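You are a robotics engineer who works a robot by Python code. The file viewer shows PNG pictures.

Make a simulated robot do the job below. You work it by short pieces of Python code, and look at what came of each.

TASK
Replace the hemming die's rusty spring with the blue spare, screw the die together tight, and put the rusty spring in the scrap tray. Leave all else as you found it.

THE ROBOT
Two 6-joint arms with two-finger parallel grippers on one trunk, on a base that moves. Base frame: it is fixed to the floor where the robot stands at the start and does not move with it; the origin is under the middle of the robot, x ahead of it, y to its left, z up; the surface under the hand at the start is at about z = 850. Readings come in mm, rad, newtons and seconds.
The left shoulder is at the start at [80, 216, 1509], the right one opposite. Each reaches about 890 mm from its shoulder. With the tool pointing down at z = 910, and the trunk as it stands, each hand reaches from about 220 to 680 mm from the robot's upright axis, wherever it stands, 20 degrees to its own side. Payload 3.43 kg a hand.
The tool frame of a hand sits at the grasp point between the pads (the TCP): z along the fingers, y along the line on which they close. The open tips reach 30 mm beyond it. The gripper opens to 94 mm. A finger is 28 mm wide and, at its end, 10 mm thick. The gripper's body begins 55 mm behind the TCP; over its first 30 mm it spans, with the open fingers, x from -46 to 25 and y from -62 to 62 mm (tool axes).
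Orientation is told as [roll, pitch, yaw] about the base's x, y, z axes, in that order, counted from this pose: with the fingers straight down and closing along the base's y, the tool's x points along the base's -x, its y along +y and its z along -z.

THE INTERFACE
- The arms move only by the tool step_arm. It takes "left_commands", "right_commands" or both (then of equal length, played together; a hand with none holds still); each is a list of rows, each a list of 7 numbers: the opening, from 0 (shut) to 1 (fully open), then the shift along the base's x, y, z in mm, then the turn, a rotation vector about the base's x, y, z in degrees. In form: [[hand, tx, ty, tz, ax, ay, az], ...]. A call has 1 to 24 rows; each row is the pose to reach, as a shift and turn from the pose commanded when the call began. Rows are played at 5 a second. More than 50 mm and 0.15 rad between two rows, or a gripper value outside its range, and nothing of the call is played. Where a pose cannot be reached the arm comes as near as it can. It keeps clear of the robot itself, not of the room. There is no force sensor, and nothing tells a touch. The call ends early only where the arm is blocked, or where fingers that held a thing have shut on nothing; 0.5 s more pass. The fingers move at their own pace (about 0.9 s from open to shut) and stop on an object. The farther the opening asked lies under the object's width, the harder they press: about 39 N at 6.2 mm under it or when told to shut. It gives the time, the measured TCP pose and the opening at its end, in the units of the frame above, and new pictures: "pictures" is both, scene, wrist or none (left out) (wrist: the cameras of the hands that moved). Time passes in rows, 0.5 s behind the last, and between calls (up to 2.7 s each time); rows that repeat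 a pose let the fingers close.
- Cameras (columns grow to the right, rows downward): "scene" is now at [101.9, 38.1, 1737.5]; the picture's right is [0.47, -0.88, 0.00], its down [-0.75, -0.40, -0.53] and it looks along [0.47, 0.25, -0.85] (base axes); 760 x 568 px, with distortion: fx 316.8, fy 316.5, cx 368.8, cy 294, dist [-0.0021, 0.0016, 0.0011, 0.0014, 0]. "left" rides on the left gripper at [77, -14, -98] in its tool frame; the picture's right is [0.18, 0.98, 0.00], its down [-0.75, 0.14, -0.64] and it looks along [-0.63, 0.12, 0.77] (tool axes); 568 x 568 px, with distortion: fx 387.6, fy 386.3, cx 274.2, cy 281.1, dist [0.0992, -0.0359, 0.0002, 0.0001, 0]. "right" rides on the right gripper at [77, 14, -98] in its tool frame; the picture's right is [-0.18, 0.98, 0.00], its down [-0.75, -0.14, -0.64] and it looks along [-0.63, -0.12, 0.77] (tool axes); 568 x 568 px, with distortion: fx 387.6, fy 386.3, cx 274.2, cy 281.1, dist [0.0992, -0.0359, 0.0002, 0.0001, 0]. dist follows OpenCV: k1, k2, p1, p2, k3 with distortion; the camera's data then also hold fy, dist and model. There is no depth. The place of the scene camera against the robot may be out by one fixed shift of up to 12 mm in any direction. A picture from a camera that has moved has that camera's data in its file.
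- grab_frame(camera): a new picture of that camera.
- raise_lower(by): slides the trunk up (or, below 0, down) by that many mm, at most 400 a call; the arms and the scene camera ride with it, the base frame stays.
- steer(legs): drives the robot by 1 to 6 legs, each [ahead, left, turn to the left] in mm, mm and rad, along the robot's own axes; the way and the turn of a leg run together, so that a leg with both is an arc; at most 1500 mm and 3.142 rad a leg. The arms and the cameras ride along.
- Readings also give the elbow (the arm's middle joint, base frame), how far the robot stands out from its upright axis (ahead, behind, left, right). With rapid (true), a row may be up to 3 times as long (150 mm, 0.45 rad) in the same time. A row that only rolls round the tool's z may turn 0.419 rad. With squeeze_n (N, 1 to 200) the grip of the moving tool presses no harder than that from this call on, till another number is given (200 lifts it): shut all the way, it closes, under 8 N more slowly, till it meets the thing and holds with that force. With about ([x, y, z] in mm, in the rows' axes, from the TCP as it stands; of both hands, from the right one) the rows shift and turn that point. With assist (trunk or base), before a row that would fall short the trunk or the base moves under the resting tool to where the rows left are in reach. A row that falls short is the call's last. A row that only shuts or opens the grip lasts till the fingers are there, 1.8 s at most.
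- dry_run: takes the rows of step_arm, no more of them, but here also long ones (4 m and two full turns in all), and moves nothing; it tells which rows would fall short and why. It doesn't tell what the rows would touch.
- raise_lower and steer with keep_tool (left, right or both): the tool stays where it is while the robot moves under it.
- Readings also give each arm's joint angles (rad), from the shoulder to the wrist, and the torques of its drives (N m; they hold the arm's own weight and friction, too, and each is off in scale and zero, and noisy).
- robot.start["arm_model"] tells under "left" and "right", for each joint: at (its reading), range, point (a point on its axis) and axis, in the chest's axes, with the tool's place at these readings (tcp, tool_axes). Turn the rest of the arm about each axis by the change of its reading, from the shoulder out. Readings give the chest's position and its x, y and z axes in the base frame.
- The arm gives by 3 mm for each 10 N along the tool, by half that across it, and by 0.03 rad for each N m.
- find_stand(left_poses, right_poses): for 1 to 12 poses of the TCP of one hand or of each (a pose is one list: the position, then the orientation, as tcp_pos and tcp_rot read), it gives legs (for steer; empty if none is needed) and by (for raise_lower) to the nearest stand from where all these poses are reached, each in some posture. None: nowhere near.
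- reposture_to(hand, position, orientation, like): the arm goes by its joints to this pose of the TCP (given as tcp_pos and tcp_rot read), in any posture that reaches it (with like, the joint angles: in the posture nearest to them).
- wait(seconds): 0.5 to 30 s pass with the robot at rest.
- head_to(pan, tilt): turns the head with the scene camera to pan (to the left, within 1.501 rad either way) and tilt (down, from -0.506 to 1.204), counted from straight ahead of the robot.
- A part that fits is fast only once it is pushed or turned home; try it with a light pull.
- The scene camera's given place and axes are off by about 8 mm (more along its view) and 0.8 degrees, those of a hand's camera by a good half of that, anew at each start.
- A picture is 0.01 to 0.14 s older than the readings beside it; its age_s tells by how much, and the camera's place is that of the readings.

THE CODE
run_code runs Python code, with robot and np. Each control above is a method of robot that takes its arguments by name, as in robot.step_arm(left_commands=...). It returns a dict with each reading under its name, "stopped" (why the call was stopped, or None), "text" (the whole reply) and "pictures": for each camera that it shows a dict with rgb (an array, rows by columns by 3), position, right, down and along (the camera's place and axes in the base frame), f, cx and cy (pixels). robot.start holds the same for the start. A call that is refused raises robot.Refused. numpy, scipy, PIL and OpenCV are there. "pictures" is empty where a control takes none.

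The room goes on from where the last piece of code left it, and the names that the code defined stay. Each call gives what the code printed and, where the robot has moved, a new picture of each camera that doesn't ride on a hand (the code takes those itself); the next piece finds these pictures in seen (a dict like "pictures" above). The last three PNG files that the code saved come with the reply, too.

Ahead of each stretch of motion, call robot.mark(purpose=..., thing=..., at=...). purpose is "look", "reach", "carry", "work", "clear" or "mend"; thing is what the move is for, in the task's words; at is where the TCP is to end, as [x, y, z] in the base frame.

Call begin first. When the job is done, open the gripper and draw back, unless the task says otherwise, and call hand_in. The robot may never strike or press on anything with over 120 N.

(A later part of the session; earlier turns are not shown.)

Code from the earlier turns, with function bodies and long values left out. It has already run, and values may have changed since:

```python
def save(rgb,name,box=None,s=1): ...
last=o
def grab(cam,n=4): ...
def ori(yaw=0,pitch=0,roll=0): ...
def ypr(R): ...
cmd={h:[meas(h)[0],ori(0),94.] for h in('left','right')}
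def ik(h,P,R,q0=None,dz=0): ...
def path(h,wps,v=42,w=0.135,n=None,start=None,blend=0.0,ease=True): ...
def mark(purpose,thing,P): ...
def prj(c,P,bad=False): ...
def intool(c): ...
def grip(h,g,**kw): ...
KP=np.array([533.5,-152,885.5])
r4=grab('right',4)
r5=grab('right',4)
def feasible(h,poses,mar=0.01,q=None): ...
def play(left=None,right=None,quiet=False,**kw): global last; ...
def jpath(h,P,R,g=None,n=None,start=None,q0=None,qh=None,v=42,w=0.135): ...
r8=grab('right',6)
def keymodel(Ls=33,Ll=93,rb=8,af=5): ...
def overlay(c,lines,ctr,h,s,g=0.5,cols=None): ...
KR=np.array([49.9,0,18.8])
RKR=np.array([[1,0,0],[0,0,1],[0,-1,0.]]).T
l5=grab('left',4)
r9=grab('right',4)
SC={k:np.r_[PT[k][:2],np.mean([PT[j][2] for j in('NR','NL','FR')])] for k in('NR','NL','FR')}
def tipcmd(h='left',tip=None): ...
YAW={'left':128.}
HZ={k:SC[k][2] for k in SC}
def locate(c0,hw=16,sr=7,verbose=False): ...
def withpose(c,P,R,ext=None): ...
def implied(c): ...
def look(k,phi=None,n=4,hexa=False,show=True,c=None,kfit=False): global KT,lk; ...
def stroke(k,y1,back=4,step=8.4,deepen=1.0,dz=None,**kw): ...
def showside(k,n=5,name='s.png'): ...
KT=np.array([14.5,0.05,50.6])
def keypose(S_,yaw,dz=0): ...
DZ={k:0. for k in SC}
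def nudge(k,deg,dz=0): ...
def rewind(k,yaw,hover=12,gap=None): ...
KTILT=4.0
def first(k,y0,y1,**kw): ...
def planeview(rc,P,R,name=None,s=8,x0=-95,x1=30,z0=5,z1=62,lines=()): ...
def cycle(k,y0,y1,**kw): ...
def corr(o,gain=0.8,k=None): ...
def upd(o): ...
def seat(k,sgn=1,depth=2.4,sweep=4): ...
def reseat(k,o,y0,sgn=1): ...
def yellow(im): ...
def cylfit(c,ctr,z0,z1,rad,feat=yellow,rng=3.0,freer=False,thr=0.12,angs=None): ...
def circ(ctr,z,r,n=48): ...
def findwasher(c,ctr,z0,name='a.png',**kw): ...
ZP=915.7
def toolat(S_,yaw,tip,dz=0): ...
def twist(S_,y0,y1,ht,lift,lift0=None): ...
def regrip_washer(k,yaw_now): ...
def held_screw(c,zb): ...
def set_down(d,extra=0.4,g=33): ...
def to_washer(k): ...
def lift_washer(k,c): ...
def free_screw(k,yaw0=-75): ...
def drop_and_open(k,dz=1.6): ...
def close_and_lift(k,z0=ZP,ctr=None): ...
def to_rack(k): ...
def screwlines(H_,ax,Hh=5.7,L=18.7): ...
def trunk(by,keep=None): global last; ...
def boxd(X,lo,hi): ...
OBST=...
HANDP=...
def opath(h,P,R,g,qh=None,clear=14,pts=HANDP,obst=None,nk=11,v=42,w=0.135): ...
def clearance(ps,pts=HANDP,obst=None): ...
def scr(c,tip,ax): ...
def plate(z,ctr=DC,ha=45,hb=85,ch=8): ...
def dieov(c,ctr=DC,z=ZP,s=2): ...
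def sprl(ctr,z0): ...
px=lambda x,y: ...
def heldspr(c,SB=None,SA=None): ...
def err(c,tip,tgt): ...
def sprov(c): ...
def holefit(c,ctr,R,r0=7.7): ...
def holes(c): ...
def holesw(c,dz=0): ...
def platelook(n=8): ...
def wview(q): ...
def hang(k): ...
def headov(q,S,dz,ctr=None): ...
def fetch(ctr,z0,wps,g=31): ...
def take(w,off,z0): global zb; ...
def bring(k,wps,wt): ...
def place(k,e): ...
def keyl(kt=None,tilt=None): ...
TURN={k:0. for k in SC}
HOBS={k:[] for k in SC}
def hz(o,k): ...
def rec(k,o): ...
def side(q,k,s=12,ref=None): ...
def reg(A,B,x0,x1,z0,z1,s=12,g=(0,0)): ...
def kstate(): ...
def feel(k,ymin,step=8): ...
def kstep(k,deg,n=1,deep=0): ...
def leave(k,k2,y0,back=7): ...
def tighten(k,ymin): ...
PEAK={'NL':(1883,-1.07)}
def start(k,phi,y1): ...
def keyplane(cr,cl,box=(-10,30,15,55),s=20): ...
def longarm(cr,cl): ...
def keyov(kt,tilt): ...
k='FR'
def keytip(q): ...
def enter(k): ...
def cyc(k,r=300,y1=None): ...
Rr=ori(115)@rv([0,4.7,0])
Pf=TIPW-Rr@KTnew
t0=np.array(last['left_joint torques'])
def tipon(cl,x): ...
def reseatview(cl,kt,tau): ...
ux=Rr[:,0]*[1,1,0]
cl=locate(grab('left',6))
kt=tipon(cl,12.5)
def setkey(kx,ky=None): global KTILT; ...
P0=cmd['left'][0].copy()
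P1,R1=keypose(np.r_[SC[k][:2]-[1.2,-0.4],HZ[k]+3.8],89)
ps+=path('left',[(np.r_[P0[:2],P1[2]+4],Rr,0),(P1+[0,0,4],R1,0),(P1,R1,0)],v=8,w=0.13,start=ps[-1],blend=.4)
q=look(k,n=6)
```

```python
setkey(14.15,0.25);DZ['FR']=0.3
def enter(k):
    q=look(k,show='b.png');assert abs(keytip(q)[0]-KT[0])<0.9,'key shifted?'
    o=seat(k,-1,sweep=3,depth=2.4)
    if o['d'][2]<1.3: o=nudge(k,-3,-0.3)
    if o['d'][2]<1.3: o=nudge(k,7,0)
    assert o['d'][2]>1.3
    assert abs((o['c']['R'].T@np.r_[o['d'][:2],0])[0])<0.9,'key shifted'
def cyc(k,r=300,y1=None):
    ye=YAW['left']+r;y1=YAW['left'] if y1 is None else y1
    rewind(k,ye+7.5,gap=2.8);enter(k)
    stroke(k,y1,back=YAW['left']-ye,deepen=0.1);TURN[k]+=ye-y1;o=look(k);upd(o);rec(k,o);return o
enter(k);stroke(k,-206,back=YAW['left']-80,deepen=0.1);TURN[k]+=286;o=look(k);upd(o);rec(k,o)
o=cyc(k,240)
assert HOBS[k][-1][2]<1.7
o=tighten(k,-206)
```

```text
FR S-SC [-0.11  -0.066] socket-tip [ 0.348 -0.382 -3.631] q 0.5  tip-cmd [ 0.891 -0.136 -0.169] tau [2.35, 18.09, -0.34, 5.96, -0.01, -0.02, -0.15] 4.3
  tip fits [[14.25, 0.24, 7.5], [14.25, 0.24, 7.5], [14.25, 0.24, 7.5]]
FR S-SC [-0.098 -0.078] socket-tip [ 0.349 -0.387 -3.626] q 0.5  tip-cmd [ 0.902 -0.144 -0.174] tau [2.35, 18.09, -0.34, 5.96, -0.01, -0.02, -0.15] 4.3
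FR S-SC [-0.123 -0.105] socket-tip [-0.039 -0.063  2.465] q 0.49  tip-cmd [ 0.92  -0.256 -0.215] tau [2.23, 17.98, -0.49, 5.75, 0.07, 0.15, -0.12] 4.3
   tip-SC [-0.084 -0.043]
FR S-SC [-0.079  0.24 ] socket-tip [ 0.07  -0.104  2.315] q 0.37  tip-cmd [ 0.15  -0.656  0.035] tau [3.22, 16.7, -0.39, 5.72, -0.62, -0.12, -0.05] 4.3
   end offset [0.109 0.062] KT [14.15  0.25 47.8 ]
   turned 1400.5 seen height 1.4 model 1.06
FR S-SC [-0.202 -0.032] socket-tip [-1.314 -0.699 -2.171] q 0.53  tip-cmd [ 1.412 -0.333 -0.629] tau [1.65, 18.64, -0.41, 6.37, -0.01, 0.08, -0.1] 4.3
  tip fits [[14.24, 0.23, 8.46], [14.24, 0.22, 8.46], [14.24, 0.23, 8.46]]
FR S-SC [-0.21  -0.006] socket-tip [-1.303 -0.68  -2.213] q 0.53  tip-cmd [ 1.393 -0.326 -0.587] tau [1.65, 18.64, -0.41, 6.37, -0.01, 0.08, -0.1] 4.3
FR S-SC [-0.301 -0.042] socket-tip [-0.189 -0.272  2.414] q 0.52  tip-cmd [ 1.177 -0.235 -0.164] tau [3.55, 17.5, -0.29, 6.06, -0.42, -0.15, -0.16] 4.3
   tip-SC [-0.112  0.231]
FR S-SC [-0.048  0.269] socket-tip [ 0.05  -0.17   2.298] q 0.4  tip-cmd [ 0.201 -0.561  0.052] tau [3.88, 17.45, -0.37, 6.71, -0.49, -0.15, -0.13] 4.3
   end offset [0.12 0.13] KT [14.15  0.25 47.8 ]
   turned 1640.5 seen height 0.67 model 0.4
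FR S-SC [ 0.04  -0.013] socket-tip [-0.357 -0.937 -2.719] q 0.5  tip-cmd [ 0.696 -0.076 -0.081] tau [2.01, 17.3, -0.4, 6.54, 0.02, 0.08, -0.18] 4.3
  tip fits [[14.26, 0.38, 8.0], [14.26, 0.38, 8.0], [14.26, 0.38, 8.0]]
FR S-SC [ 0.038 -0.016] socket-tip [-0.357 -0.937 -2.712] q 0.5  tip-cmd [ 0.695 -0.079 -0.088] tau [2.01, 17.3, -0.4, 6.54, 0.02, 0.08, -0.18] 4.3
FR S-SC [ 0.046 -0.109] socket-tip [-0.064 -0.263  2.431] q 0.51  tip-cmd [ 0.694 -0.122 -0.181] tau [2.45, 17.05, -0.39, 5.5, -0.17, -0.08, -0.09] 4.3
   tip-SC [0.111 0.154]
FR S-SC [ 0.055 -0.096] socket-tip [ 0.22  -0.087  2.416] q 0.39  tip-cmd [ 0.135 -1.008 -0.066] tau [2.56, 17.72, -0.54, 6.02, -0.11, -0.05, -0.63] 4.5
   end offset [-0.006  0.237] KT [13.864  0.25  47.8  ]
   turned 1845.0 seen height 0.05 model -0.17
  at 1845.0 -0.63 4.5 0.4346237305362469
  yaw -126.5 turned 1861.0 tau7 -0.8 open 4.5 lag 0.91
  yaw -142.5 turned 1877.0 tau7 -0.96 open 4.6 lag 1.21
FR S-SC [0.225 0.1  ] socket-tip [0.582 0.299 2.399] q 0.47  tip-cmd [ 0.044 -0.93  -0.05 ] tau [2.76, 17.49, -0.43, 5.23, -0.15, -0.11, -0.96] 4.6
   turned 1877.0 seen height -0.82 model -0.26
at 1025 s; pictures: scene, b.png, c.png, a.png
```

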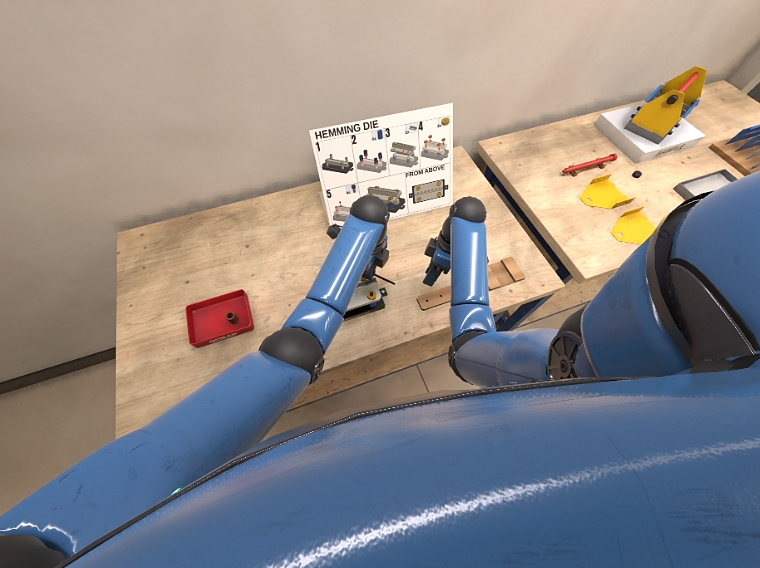

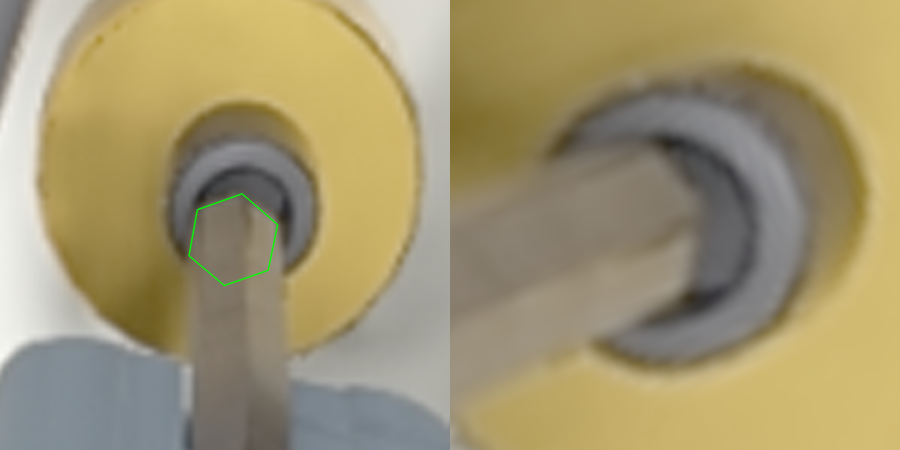

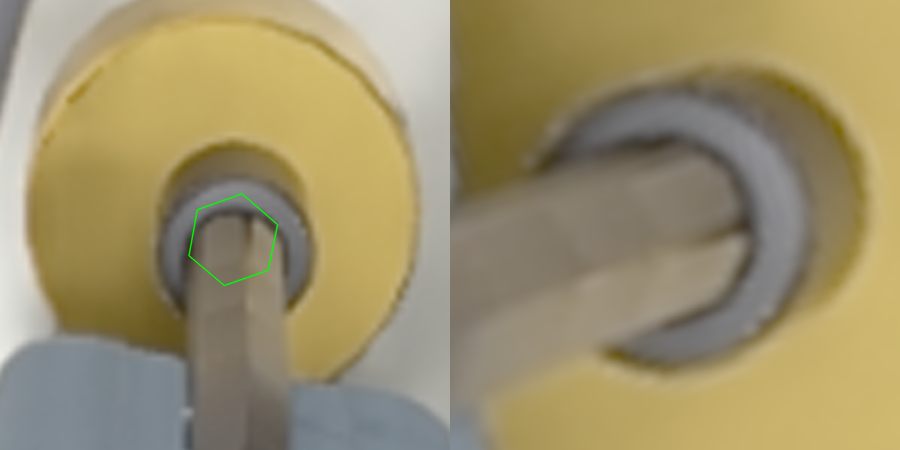

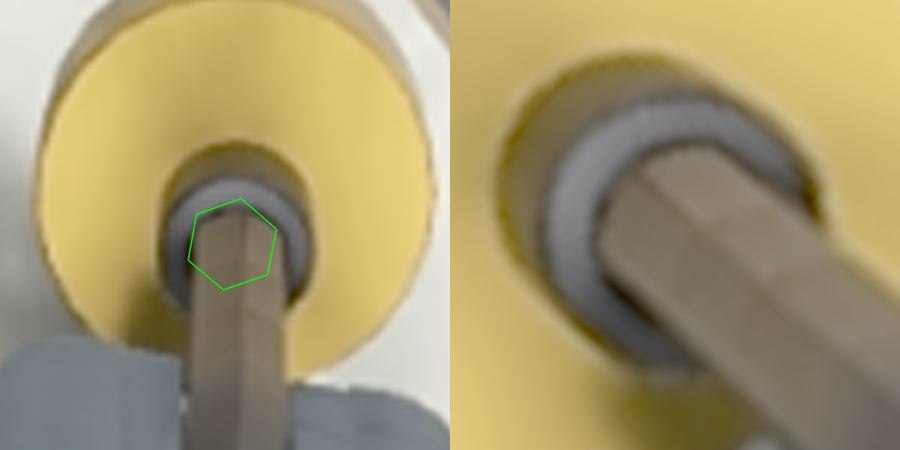

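```python
t,op,lag=kstep(k,-5);PEAK[k]=(TURN[k],t);print(PEAK)
print(KR,RKR,KP)
print('old joints',r9['rd']['right_joint angles'],l5['rd']['left_joint angles'],r9['rd']['right_opening'],r5['rd']['right_joint angles'],r4['rd']['right_opening'],r8['rd']['left_opening'])
RL=ori(0,0,-45);RR=ori(0,0,45);KL=np.array([14.3,0.3,14.8])
for dz in(0,60):
  for C in([550,422,1007],[550,330,1007],[570,280,1000],[590,240,1000],[590,200,990]):
    C=np.array(C,float)
    a=ik('left',C-RL@KL,RL,l5['rd']['left_joint angles'],dz);b=ik('right',C-RR@KR,RR,r9['rd']['right_joint angles'],dz);print(dz,C,np.round(a[0],2),a[1:],np.round(b[0],2),b[1:])
print(ik('right',np.array(KP),ori(90),r5['rd']['right_joint angles']))
save(np.hstack([r8['rgb'][:400],r9['rgb'][:400],r4['rgb'][:400]]),'a.png')
```

```text
yaw -147.5 turned 1882.0 tau7 -1.02 open 4.4 lag 1.4
{'NL': (1883, -1.07), 'FL': (1873.0, -1.02), 'NR': (1890.0, -1.05), 'FR': (1882.0, -1.02)}
[49.9  0.  18.8] [[ 1.  0.  0.]
 [ 0.  0. -1.]
 [ 0.  1.  0.]] [ 533.5 -152.   885.5]
old joints [-0.195, 0.127, 0.0, 1.595, 0.768, -1.548, 0.243] [-0.11, 0.0, 0.0, 1.745, 0.782, -1.621, 0.208] 4.5 [0.801, 0.367, 0.0, 1.021, 0.002, -1.393, -2.374] 21.5 26.2
0 [ 550.  422. 1007.] [-0.11  0.04  0.    1.89  0.8  -1.74  0.32] (0.0, 0.264) [-0.2   0.15  0.    1.76  0.77 -1.67  0.37] (0.0, 0.335)
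0 [ 550.  330. 1007.] [-0.35  0.09  0.    1.82  0.73 -1.58  0.48] (0.0, 0.429) [ 0.03  0.13  0.    1.78  0.82 -1.83  0.22] (0.0, 0.176)
0 [ 570.  280. 1000.] [-0.45  0.19  0.    1.67  0.7  -1.48  0.52] (0.0, 0.526) [ 0.15  0.19  0.    1.68  0.83 -1.89  0.11] (0.0, 0.121)
0 [ 590.  240. 1000.] [-0.51  0.29  0.    1.53  0.68 -1.41  0.54] (0.0, 0.593) [ 0.23  0.26  0.    1.58  0.82 -1.92  0.03] (0.0, 0.082)
0 [590. 200. 990.] [-0.58  0.35  0.    1.42  0.66 -1.32  0.56] (0.0, 0.682) [ 0.32  0.29  0.    1.51  0.81 -1.96 -0.06] (0.0, 0.051)
60 [ 550.  422. 1007.] [-0.11  0.01  0.    1.72  0.78 -1.61  0.19] (0.0, 0.396) [-0.2   0.13  0.    1.59  0.77 -1.54  0.25] (0.0, 0.468)
60 [ 550.  330. 1007.] [-0.35  0.07  0.    1.66  0.73 -1.44  0.36] (0.0, 0.567) [ 0.03  0.11  0.    1.62  0.79 -1.7   0.09] (0.0, 0.303)
60 [ 570.  280. 1000.] [-0.45  0.18  0.    1.5   0.72 -1.34  0.4 ] (0.0, 0.666) [ 0.15  0.17  0.    1.51  0.79 -1.76 -0.02] (0.0, 0.248)
60 [ 590.  240. 1000.] [-0.51  0.28  0.    1.36  0.7  -1.27  0.42] (0.0, 0.735) [ 0.23  0.25  0.    1.41  0.78 -1.8  -0.1 ] (0.0, 0.21)
60 [590. 200. 990.] [-0.58  0.35  0.    1.23  0.7  -1.18  0.44] (0.0, 0.83) [ 0.32  0.29  0.    1.33  0.77 -1.82 -0.2 ] (0.0, 0.183)
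(array([ 0.799,  0.327,  0.   ,  1.276, -0.   , -1.602, -2.37 ]), 0.0, 0.405)
at 1025 s; pictures: scene, a.png
```

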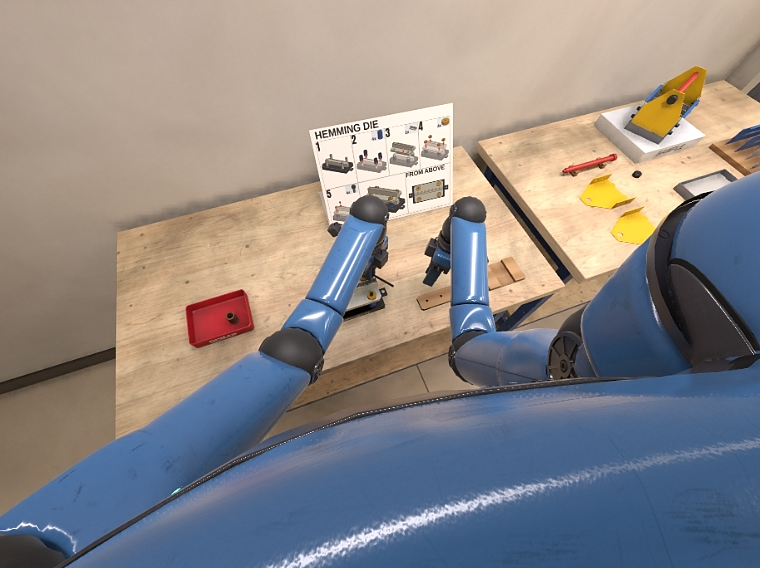

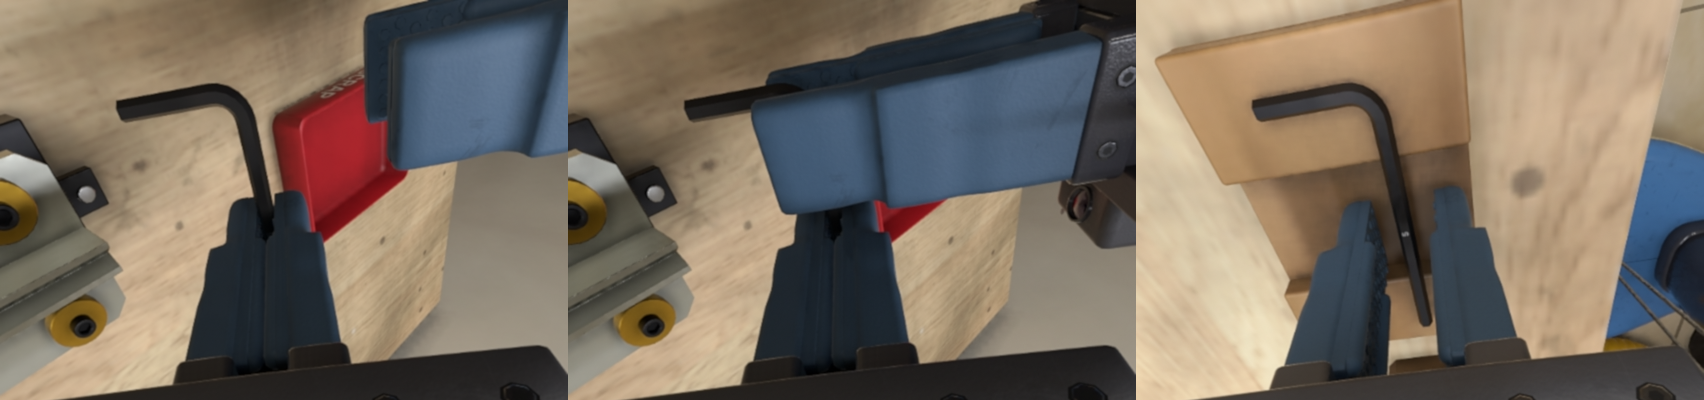

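```python
C=np.array([550,335,1003.]);PL=C-RL@KL;KR2=np.array([50,0,18.5]);PR=C-RR@KR2;PRp=PR-RR[:,2]*38
T=tipcmd();y=YAW['left']+7.5
pl=[(*keypose(T,y-4),0),(*keypose(T,y),0)];P0,Ra,_=pl[-1];pl+=[(P0+[0,0,z],Ra,0) for z in(3,11,26)]
pl+=jpath('left',PL,RL,0,start=pl[-1],qh=l5['rd']['left_joint angles'],w=0.14)
pr=jpath('right',PRp,RR,22,qh=r9['rd']['right_joint angles'],n=len(pl)-8);pr=[tuple(cmd['right'])]*8+pr
HP=np.r_[HANDP,[[x,y,z] for x in(-45,45) for y in(-45,45) for z in(-130,-200,-270)],[[95,-14,-85]]]
KPt=np.array([KT,KL,KL-[45,0,0],KL-[93,0,0]])
from scipy.spatial.distance import cdist
for (a,Ra,_),(b,Rb,_) in zip(pl,pr):
    A=a+np.r_[HP,KPt]@Ra.T;B=b+HP@Rb.T
    print(np.round(a),np.round(ypr(Ra)),round(A[:,2].min()),'|',np.round(b),round(min(boxd(B,lo,hi).min() for lo,hi in OBST)),'gap',round(cdist(A,B).min()))
print(feasible('left',pl),feasible('right',pr),len(pl))
```

```text
[627. 234. 974.] [-144.    0.    0.] 926 | [585.  63. 931.] 20 gap 71
[628. 233. 974.] [-140.    0.   -0.] 926 | [585.  63. 931.] 20 gap 76
[628. 233. 977.] [-140.    0.   -0.] 929 | [585.  63. 931.] 20 gap 74
[628. 233. 985.] [-140.    0.   -0.] 937 | [585.  63. 931.] 20 gap 70
[ 628.  233. 1000.] [-140.    0.   -0.] 952 | [585.  63. 931.] 20 gap 64
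[627. 237. 998.] [-136.   -1.    1.] 950 | [585.  63. 931.] 20 gap 63
[626. 243. 993.] [-129.   -3.    1.] 945 | [585.  63. 931.] 20 gap 63
[625. 249. 989.] [-121.   -6.    2.] 941 | [585.  63. 931.] 20 gap 65
[624. 255. 986.] [-114.   -8.    1.] 937 | [588.  71. 934.] 22 gap 61
[622. 261. 984.] [-107.  -11.    1.] 934 | [594.  85. 939.] 27 gap 55
[620. 267. 982.] [-99. -13.  -1.] 932 | [599. 100. 944.] 32 gap 52
[617. 274. 980.] [-92. -15.  -3.] 930 | [603. 115. 950.] 38 gap 52
[615. 280. 979.] [-84. -17.  -5.] 930 | [607. 129. 956.] 43 gap 52
[612. 285. 979.] [-76. -19.  -8.] 930 | [610. 144. 963.] 31 gap 45
[608. 291. 979.] [-68. -20. -11.] 931 | [612. 159. 969.] 24 gap 40
[605. 297. 981.] [-60. -20. -15.] 932 | [614. 174. 976.] 22 gap 38
[601. 303. 982.] [-52. -20. -19.] 935 | [615. 189. 984.] 24 gap 37
[597. 309. 984.] [-44. -19. -23.] 938 | [615. 204. 991.] 20 gap 35
[593. 315. 987.] [-36. -18. -27.] 942 | [614. 219. 999.] 21 gap 31
[588. 320. 991.] [-29. -16. -31.] 947 | [ 613.  234. 1006.] 29 gap 23
[583. 326. 995.] [-22. -13. -35.] 953 | [ 611.  248. 1014.] 37 gap 20
[ 578.  332. 1000.] [-15. -10. -38.] 960 | [ 609.  262. 1023.] 45 gap 18
[ 573.  337. 1005.] [ -9.  -6. -41.] 967 | [ 606.  276. 1031.] 55 gap 11
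[ 567.  343. 1011.] [ -3.  -2. -44.] 975 | [ 602.  289. 1039.] 64 gap 8
[ 564.  345. 1014.] [  0.   0. -45.] 978 | [ 600.  295. 1043.] 68 gap 9
True True 25
at 1025 s; pictures: none, as the robot has not moved
```

```python
n=len(pl)-5
pl=pl[:5]+[(np.r_[P[:2],max(P[2],1005+8*(i/n))],R,g) for i,(P,R,g) in enumerate(pl[5:])]
PRp=PR-RR[:,2]*36
pr=[tuple(cmd['right'])]*11+jpath('right',PRp,RR,22,qh=r9['rd']['right_joint angles'],n=len(pl)-9)
pl2=pl+[pl[-1]]*2
cl_=[min(boxd(a+np.r_[HP,KPt]@Ra.T,lo,hi).min() for lo,hi in OBST) for a,Ra,_ in pl2[4:]];gp_=[cdist(a+np.r_[HP,KPt]@Ra.T,b+HP@Rb.T).min() for (a,Ra,_),(b,Rb,_) in zip(pl2,pr)]
print(np.round(cl_),np.round(gp_));assert min(cl_)>12
mark('carry','hex key',PL);play(left=pl2,right=pr,squeeze_n=200)
cr=locate(grab('right',6),verbose=True);cl=locate(grab('left',6),verbose=True);print(cr['P']-PRp,cl['P']-PL)
KW=[L@cl['R'].T+cl['P'] for L in keyl(np.array([14.3,.3,47.8]),0)]
print('corner in right tool',cr['R'].T@(cl['P']+cl['R']@KL-cr['P']))
save(np.hstack([overlay(cr,KW,(284,200),200,2.2,g=.7),overlay(cl,KW[6:7],(284,200),200,2.2,g=.7)]),'a.png')
```

```text
[19. 24. 23. 21. 19. 18. 17. 18. 18. 19. 20. 21. 24. 28. 32. 34. 36. 39. 39. 41. 44. 44. 44.] [71. 76. 74. 70. 64. 61. 60. 61. 64. 70. 77. 76. 68. 62. 58. 56. 56. 59. 64. 65. 52. 39. 27. 19. 17. 10.  9.]
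left t 1031.8 pos [ 566.329  345.704 1014.6  ] ypr [ -0.401  -0.115 -45.034] err [2.029 0.451 0.923] [-0.035 -0.114 -0.401] open 4.3 
   q [-0.339, 0.089, 0.0, 1.813, 0.731, -1.581, 0.463] tau [1.88, 10.06, -0.45, 6.27, 0.83, 0.5, -0.12] chest z 1448.1
right t 1031.8 pos [ 600.385  297.166 1038.5  ] ypr [ 0.057  0.057 44.805] err [ 0.385  0.703 -3.037] [-0.195  0.057  0.057] open 22.6 
   q [0.082, 0.141, 0.0, 1.829, 0.838, -1.908, 0.236] tau [1.59, 8.91, -0.37, 7.23, 0.96, 0.22, -0.27] chest z 1448.1
locate n 65 rms 0.47 [ 0.309 -0.645  0.347 -0.079  0.009  0.003] sd [0.193 0.243 0.166 0.055 0.041 0.032]
locate n 150 rms 0.44 [ 0.129 -0.144 -0.938 -0.068 -0.019  0.009] sd [0.129 0.084 0.204 0.031 0.042 0.01 ]
[ 0.315  0.071 -2.359] [ 1.736 -0.576  0.311]
corner in right tool [48.565  1.783 52.278]
at 1032 s; pictures: scene, a.png
```

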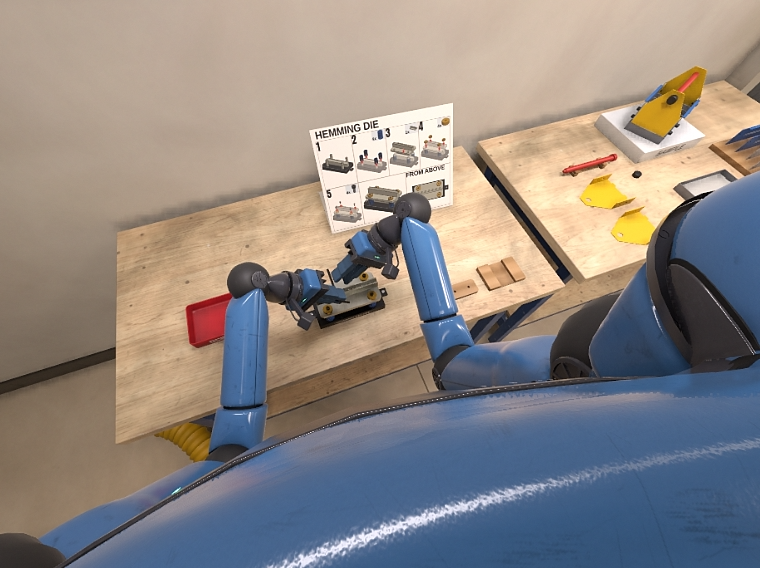

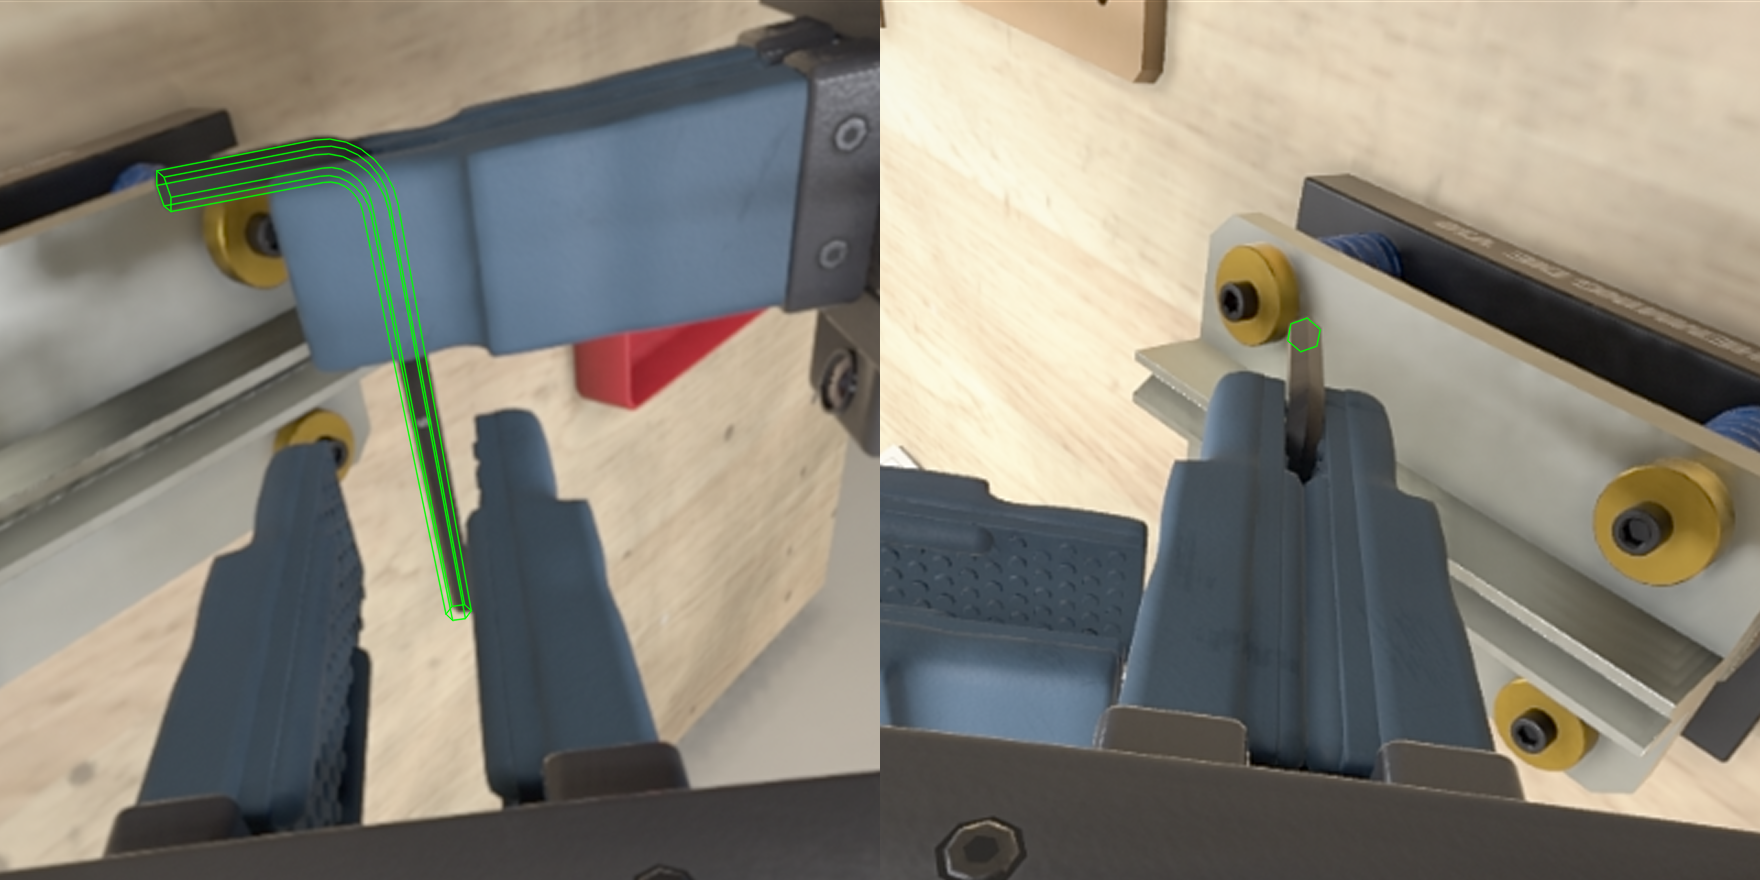

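```python
d=cr['R'].T@(cl['P']+cl['R']@KL-cr['P'])-KR2;PR2=cmd['right'][0]+RR@d
mark('reach','hex key',PR2);play(right=path('right',[(PR2,RR,16)],v=11),quiet=True)
cr=locate(grab('right',6));cl=locate(grab('left',6));kc=cr['R'].T@(cl['P']+cl['R']@KL-cr['P']);print(kc)
def keyR(q,kr): return [(L@RKR.T+kr)@q['R'].T+q['P'] for L in keymodel()]
i1=overlay(cr,keyR(cr,KR2),(284,200),200,2.2,g=.7)
assert abs(kc[1])<1.6 and abs(kc[2]-18.5)<2.5
grip('right',0);cr=locate(grab('right',6))
save(np.hstack([i1,overlay(cr,keyR(cr,KR2),(284,200),200,2.2,g=.7)]),'a.png')
```

```text
[49.056 -0.566 18.834]
right t 1033.9 pos [ 601.146  322.595 1017.9  ] ypr [ 0.286 -0.229 44.633] err [-0.289  0.986 -1.013] [-0.366 -0.23   0.286] open 4.2 
   q [0.019, 0.126, 0.0, 1.778, 0.812, -1.82, 0.22] tau [1.21, 9.31, -0.57, 7.6, 0.98, 0.49, 0.04] chest z 1448.1
at 1034 s; pictures: scene, a.png
```

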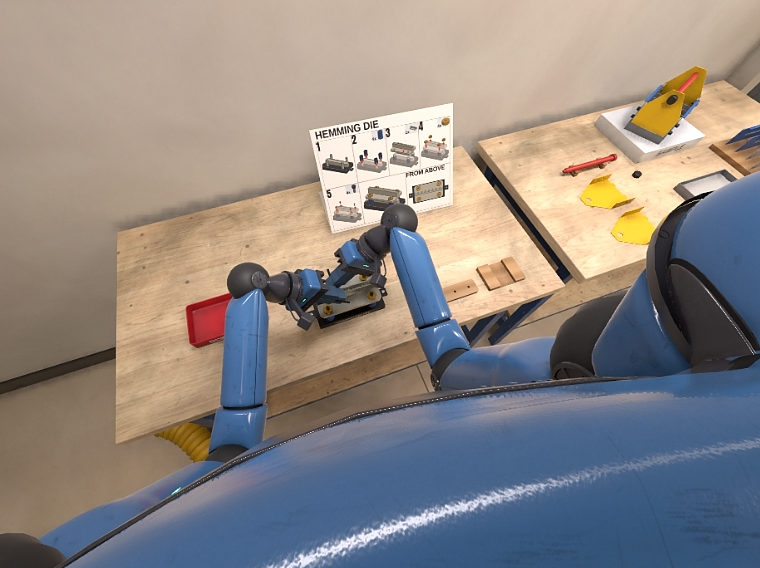

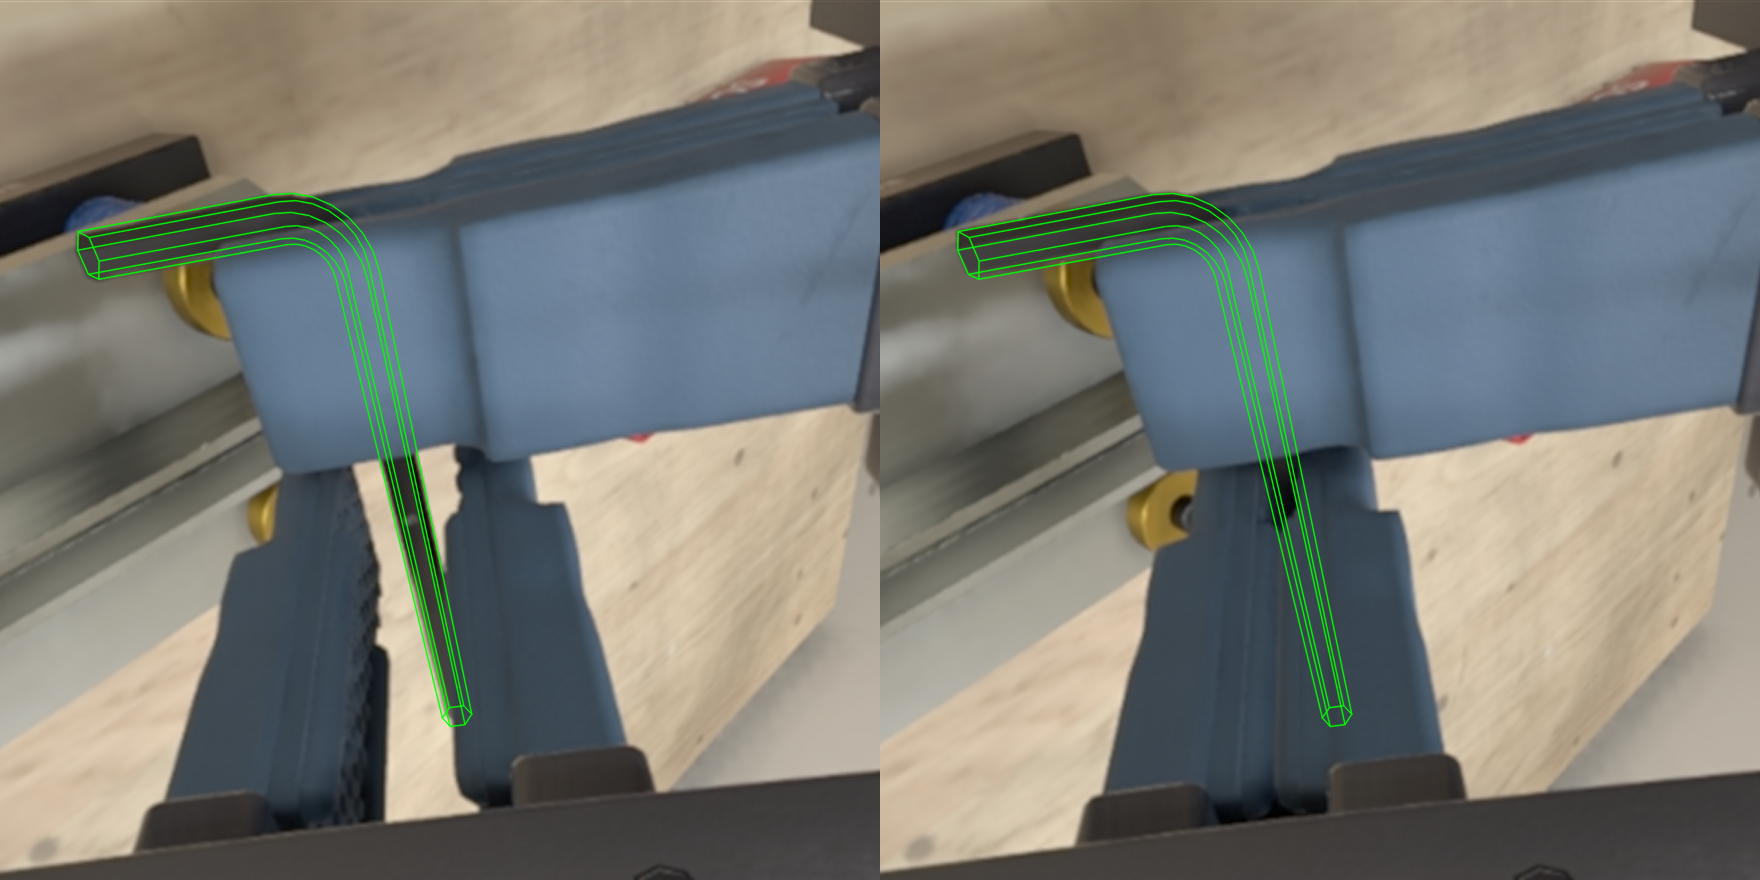

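```python
LEND=np.array([560,520,1000.]);RLE=ori(0,-10,-25)
mark('clear','hex key',LEND);grip('left',24,quiet=True)
cr=locate(grab('right',4));i1=overlay(cr,keyR(cr,KR2),(284,200),200,2,g=.7);print(last['right_opening']);assert 3.5<last['right_opening']<6
pl=path('left',[(PL-RL[:,2]*40,RL,24),(LEND,RLE,60)],v=22,blend=.6)
RK9=ori(90);PK=np.array([533.5,-152,885.])
pr=jpath('right',PK+[0,0,45],RK9,0,qh=r5['rd']['right_joint angles'],v=36);pr+=[(PK+[0,0,z],RK9,0) for z in(30,18,12)]
pr=[tuple(cmd['right'])]*3+pr
KPr=np.array([KR2,KR2-[0,33,0],KR2-[93,0,0]])
cl_=[min(boxd(a+np.r_[HANDP,KPr]@Ra.T,lo,hi).min() for lo,hi in OBST) for a,Ra,_ in pr];print(np.round(cl_));assert min(cl_[:-3])>15 and feasible('left',pl)
mark('carry','hex key',PK);play(left=pl,right=pr)
cr=locate(grab('right',8),verbose=True);print(cr['P']-cmd['right'][0]);q4=locate(r4,verbose=True);print(q4['P'])
save(np.hstack([i1,overlay(cr,keyR(cr,KR2),(284,200),200,2,g=.7)]),'a.png')
```

```text
4.2
[44. 44. 44. 38. 27. 12. 16. 20. 34. 46. 43. 41. 39. 34. 30. 27. 25. 24. 24.  9. -3. -9.]
Traceback (most recent call last):
  File "code203", line 9, in <module>
    cl_=[min(boxd(a+np.r_[HANDP,KPr]@Ra.T,lo,hi).min() for lo,hi in OBST) for a,Ra,_ in pr];print(np.round(cl_));assert min(cl_[:-3])>15 and feasible('left',pl)
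                                                                                                                        ^^^^^^^^^^^^^^^^^^^^^^^^^^^^^^^^^^^^^^^^
AssertionError
at 1035 s; pictures: scene
```

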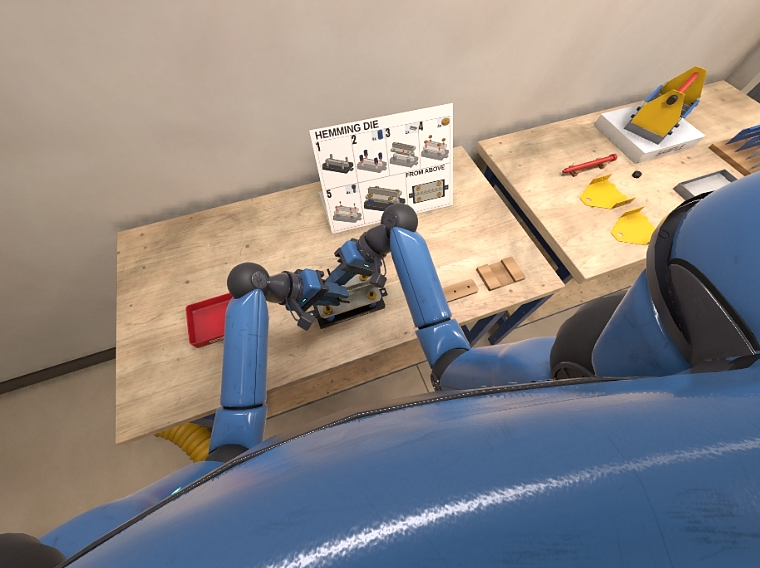

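```python
bump=[0,0,0,2,7,12,12,9,4]+[0]*20
pr=[(P+[0,0,b],R,g) for (P,R,g),b in zip(pr,bump)]
cl_=[min(boxd(a+np.r_[HANDP,KPr]@Ra.T,lo,hi).min() for lo,hi in OBST) for a,Ra,_ in pr];print(np.round(cl_));assert min(cl_[:-3])>15 and feasible('left',pl) and feasible('right',pr)
mark('carry','hex key',PK);play(left=pl,right=pr)
cr=locate(grab('right',8),verbose=True);print(cr['P']-cmd['right'][0]);q4=locate(r4,verbose=True);print(q4['P'])
save(np.hstack([i1,overlay(cr,keyR(cr,KR2),(284,200),200,2,g=.7)]),'a.png')
```

```text
[44. 44. 44. 40. 34. 24. 27. 28. 37. 46. 43. 41. 39. 34. 30. 27. 25. 24. 24.  9. -3. -9.]
left t 1039.4 pos [560.166 521.408 999.6  ] ypr [ -0.401 -10.371 -24.981] err [ 0.166  1.408 -0.4  ] [ 0.017 -0.371 -0.398] open 60.6 
   q [-0.028, -0.056, 0.0, 2.058, 0.442, -1.789, 0.126] tau [1.96, 7.22, -0.4, 6.02, 0.48, 0.35, -0.1] chest z 1448.1
right t 1039.4 pos [ 534.132 -151.82   896.6  ] ypr [90.069 -0.115  0.172] err [ 0.632  0.18  -0.4  ] [0.114 0.172 0.069] open 4.2 
   q [0.801, 0.326, 0.0, 1.311, -0.002, -1.639, -2.37] tau [1.18, 13.21, -0.83, 7.46, 0.08, 0.09, -0.12] chest z 1448.1
locate n 40 rms 0.76 [-0.73   0.    -0.258 -0.084 -0.11  -0.097] sd [0.092 0.071 0.1   0.064 0.046 0.032]
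[-0.409 -0.68  -0.924]
locate n 29 rms 0.69 [-0.303  0.645 -0.253 -0.046  0.024  0.003] sd [0.086 0.076 0.098 0.071 0.05  0.036]
[ 532.815 -151.166  884.291]
at 1039 s; pictures: scene, a.png
```

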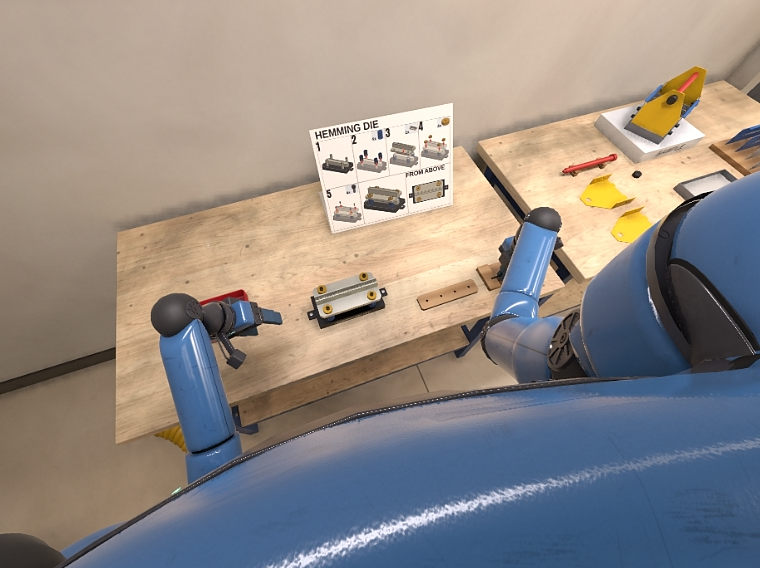

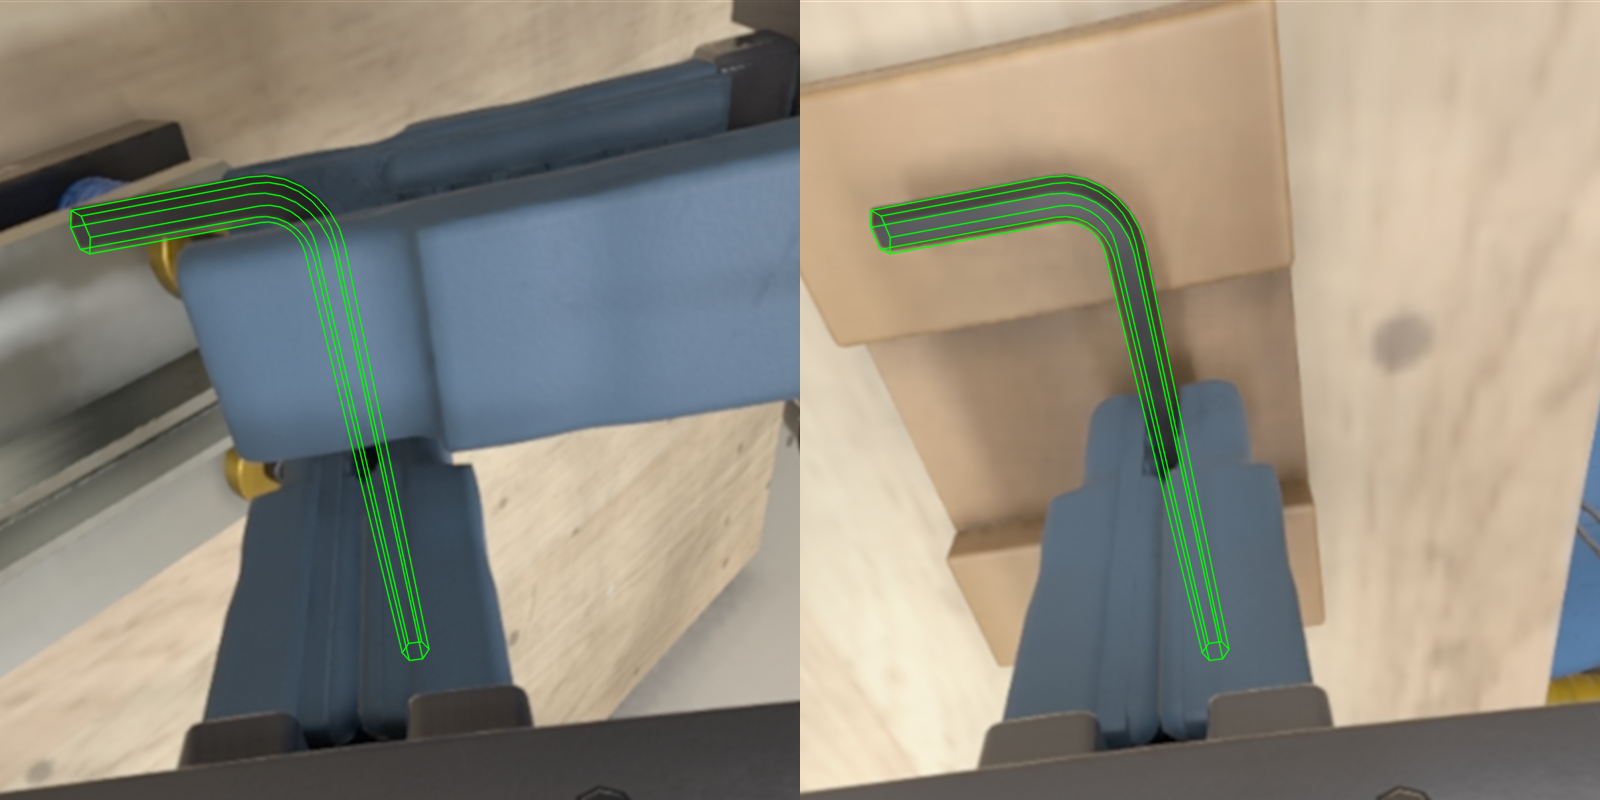

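```python
print(cmd['right'][0], cmd['right'][2], PK)
c=grab('right',3)
save(c['rgb'],'r.png')
```

```text
[ 533.5 -152.   897. ] 0 [ 533.5 -152.   885. ]
at 1039 s; pictures: r.png
```

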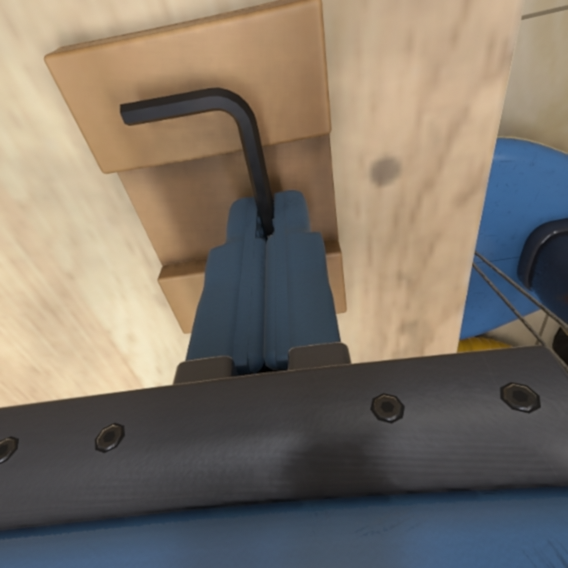

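```python
PE=PK+np.array([0,1,0])
mark('carry','hex key',PE)
play(right=[(PK+np.array([0,.4,7.5]),RK9,0),(PE+np.array([0,0,3.5]),RK9,0),(PE+np.array([0,0,1.2]),RK9,0),(PE,RK9,0)])
c=grab('right',3)
save(c['rgb'],'r.png')
```

```text
right t 1040.5 pos [ 533.847 -152.309  884.2  ] ypr [89.954  0.172  0.057] err [ 0.347 -1.309 -0.8  ] [-0.172  0.057 -0.046] open 4.2 
   q [0.798, 0.325, 0.0, 1.278, -0.002, -1.6, -2.367] tau [1.3, 12.04, -0.78, 6.91, 0.1, -0.08, -0.15] chest z 1448.1
at 1040 s; pictures: scene, r.png
```

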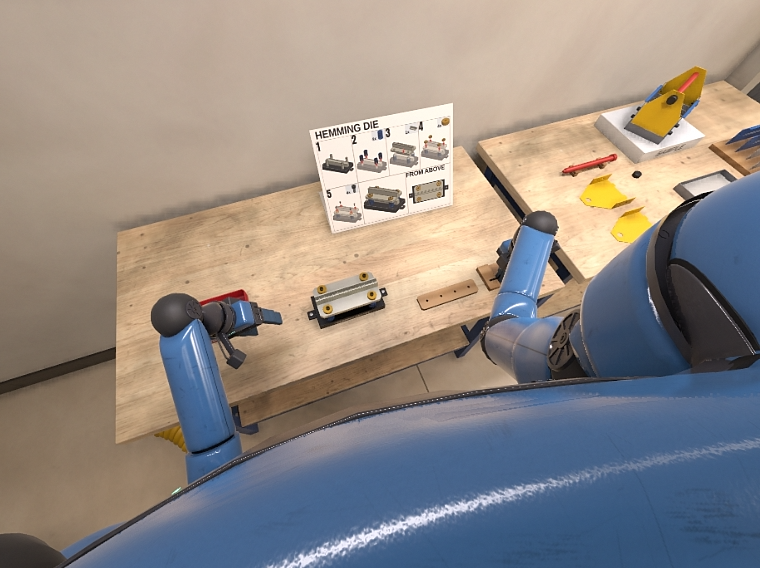

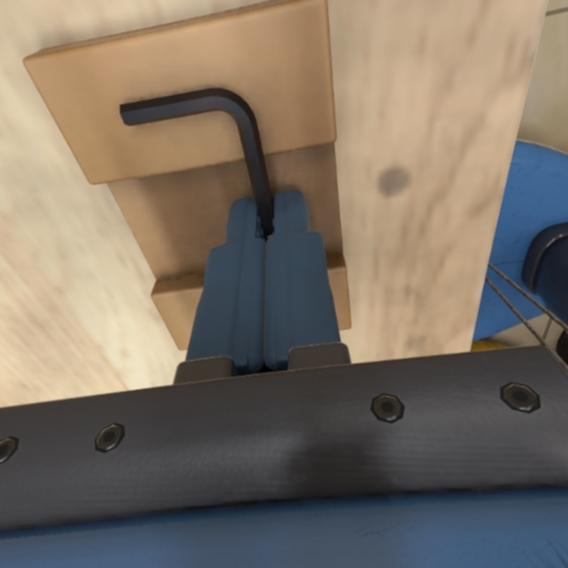

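```python
PU=PE+np.array([0,0,85])
mark('clear','hex key',PU)
grip('right',22,quiet=True)
c0=grab('right',3); save(c0['rgb'],'r0.png')
play(right=path('right',[(PE+np.array([0,0,30]),None,24),(PU,None,50)],v=24))
c=grab('right',3)
save(c['rgb'],'r.png')
s=grab('scene',6); save(s['rgb'],'s.png',(160,230,560,400),3)
```

```text
right t 1042.6 pos [ 533.618 -151.438  969.2  ] ypr [89.954  0.172 -0.057] err [ 0.118 -0.438 -0.8  ] [-0.172 -0.057 -0.046] open 50.3 
   q [0.799, 0.332, 0.0, 1.531, 0.0, -1.861, -2.368] tau [0.96, 12.99, -1.17, 7.2, 0.12, 0.02, -0.2] chest z 1448.1
at 1043 s; pictures: scene, r0.png, r.png, s.png
```

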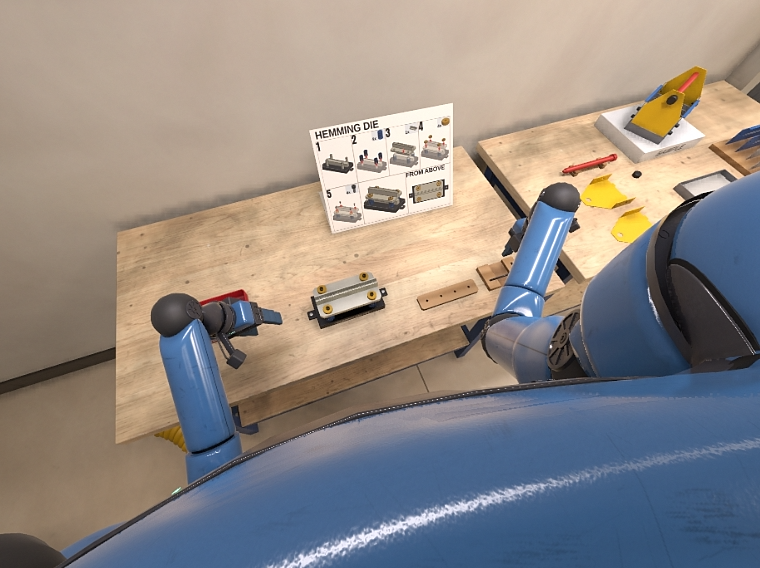

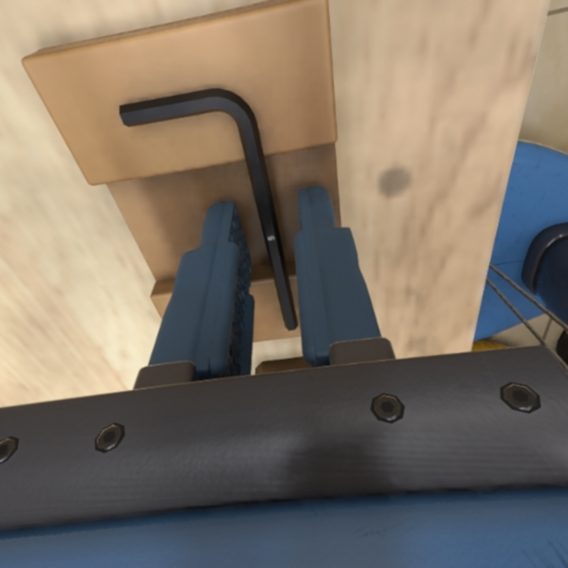

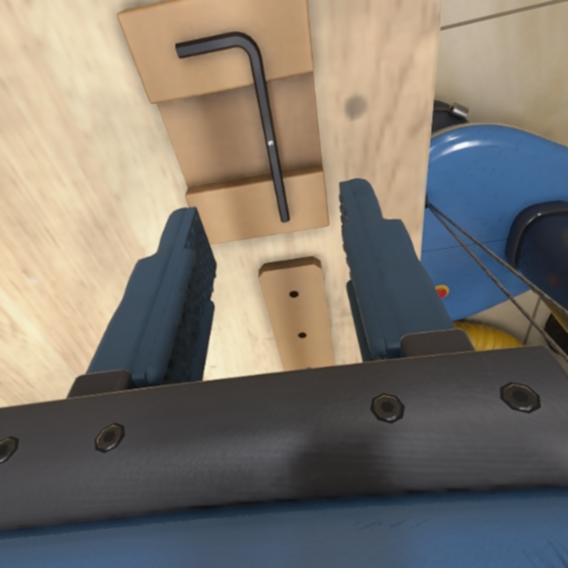

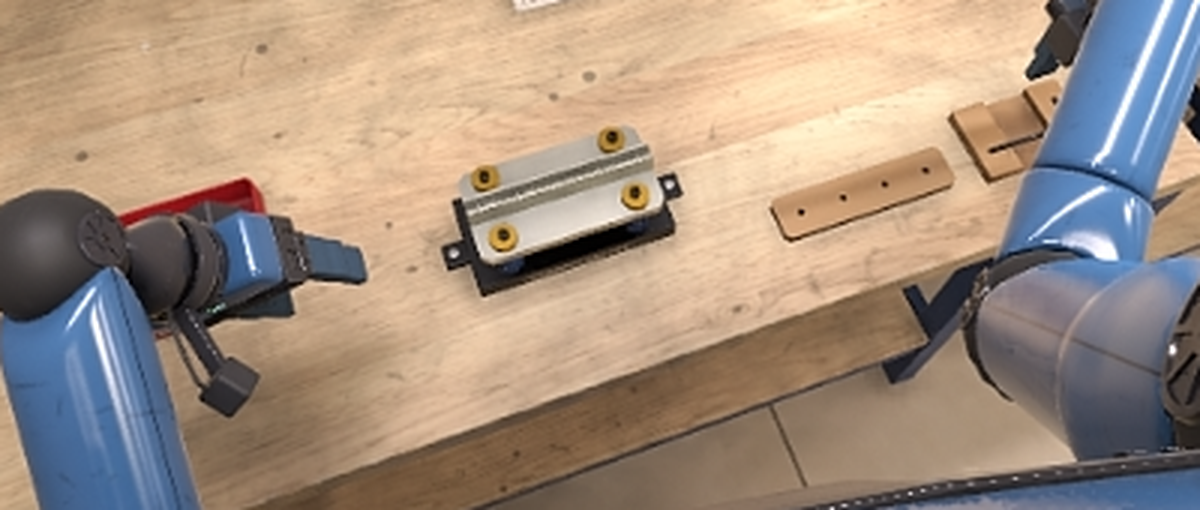

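```python
l=grab('left',4); save(l['rgb'],'l.png')
s=grab('scene',8); save(s['rgb'],'s.png',(295,260,400,340),9)
save(s['rgb'],'s2.png',(300,95,465,240),6)
```

```text
at 1043 s; pictures: l.png, s.png, s2.png
```

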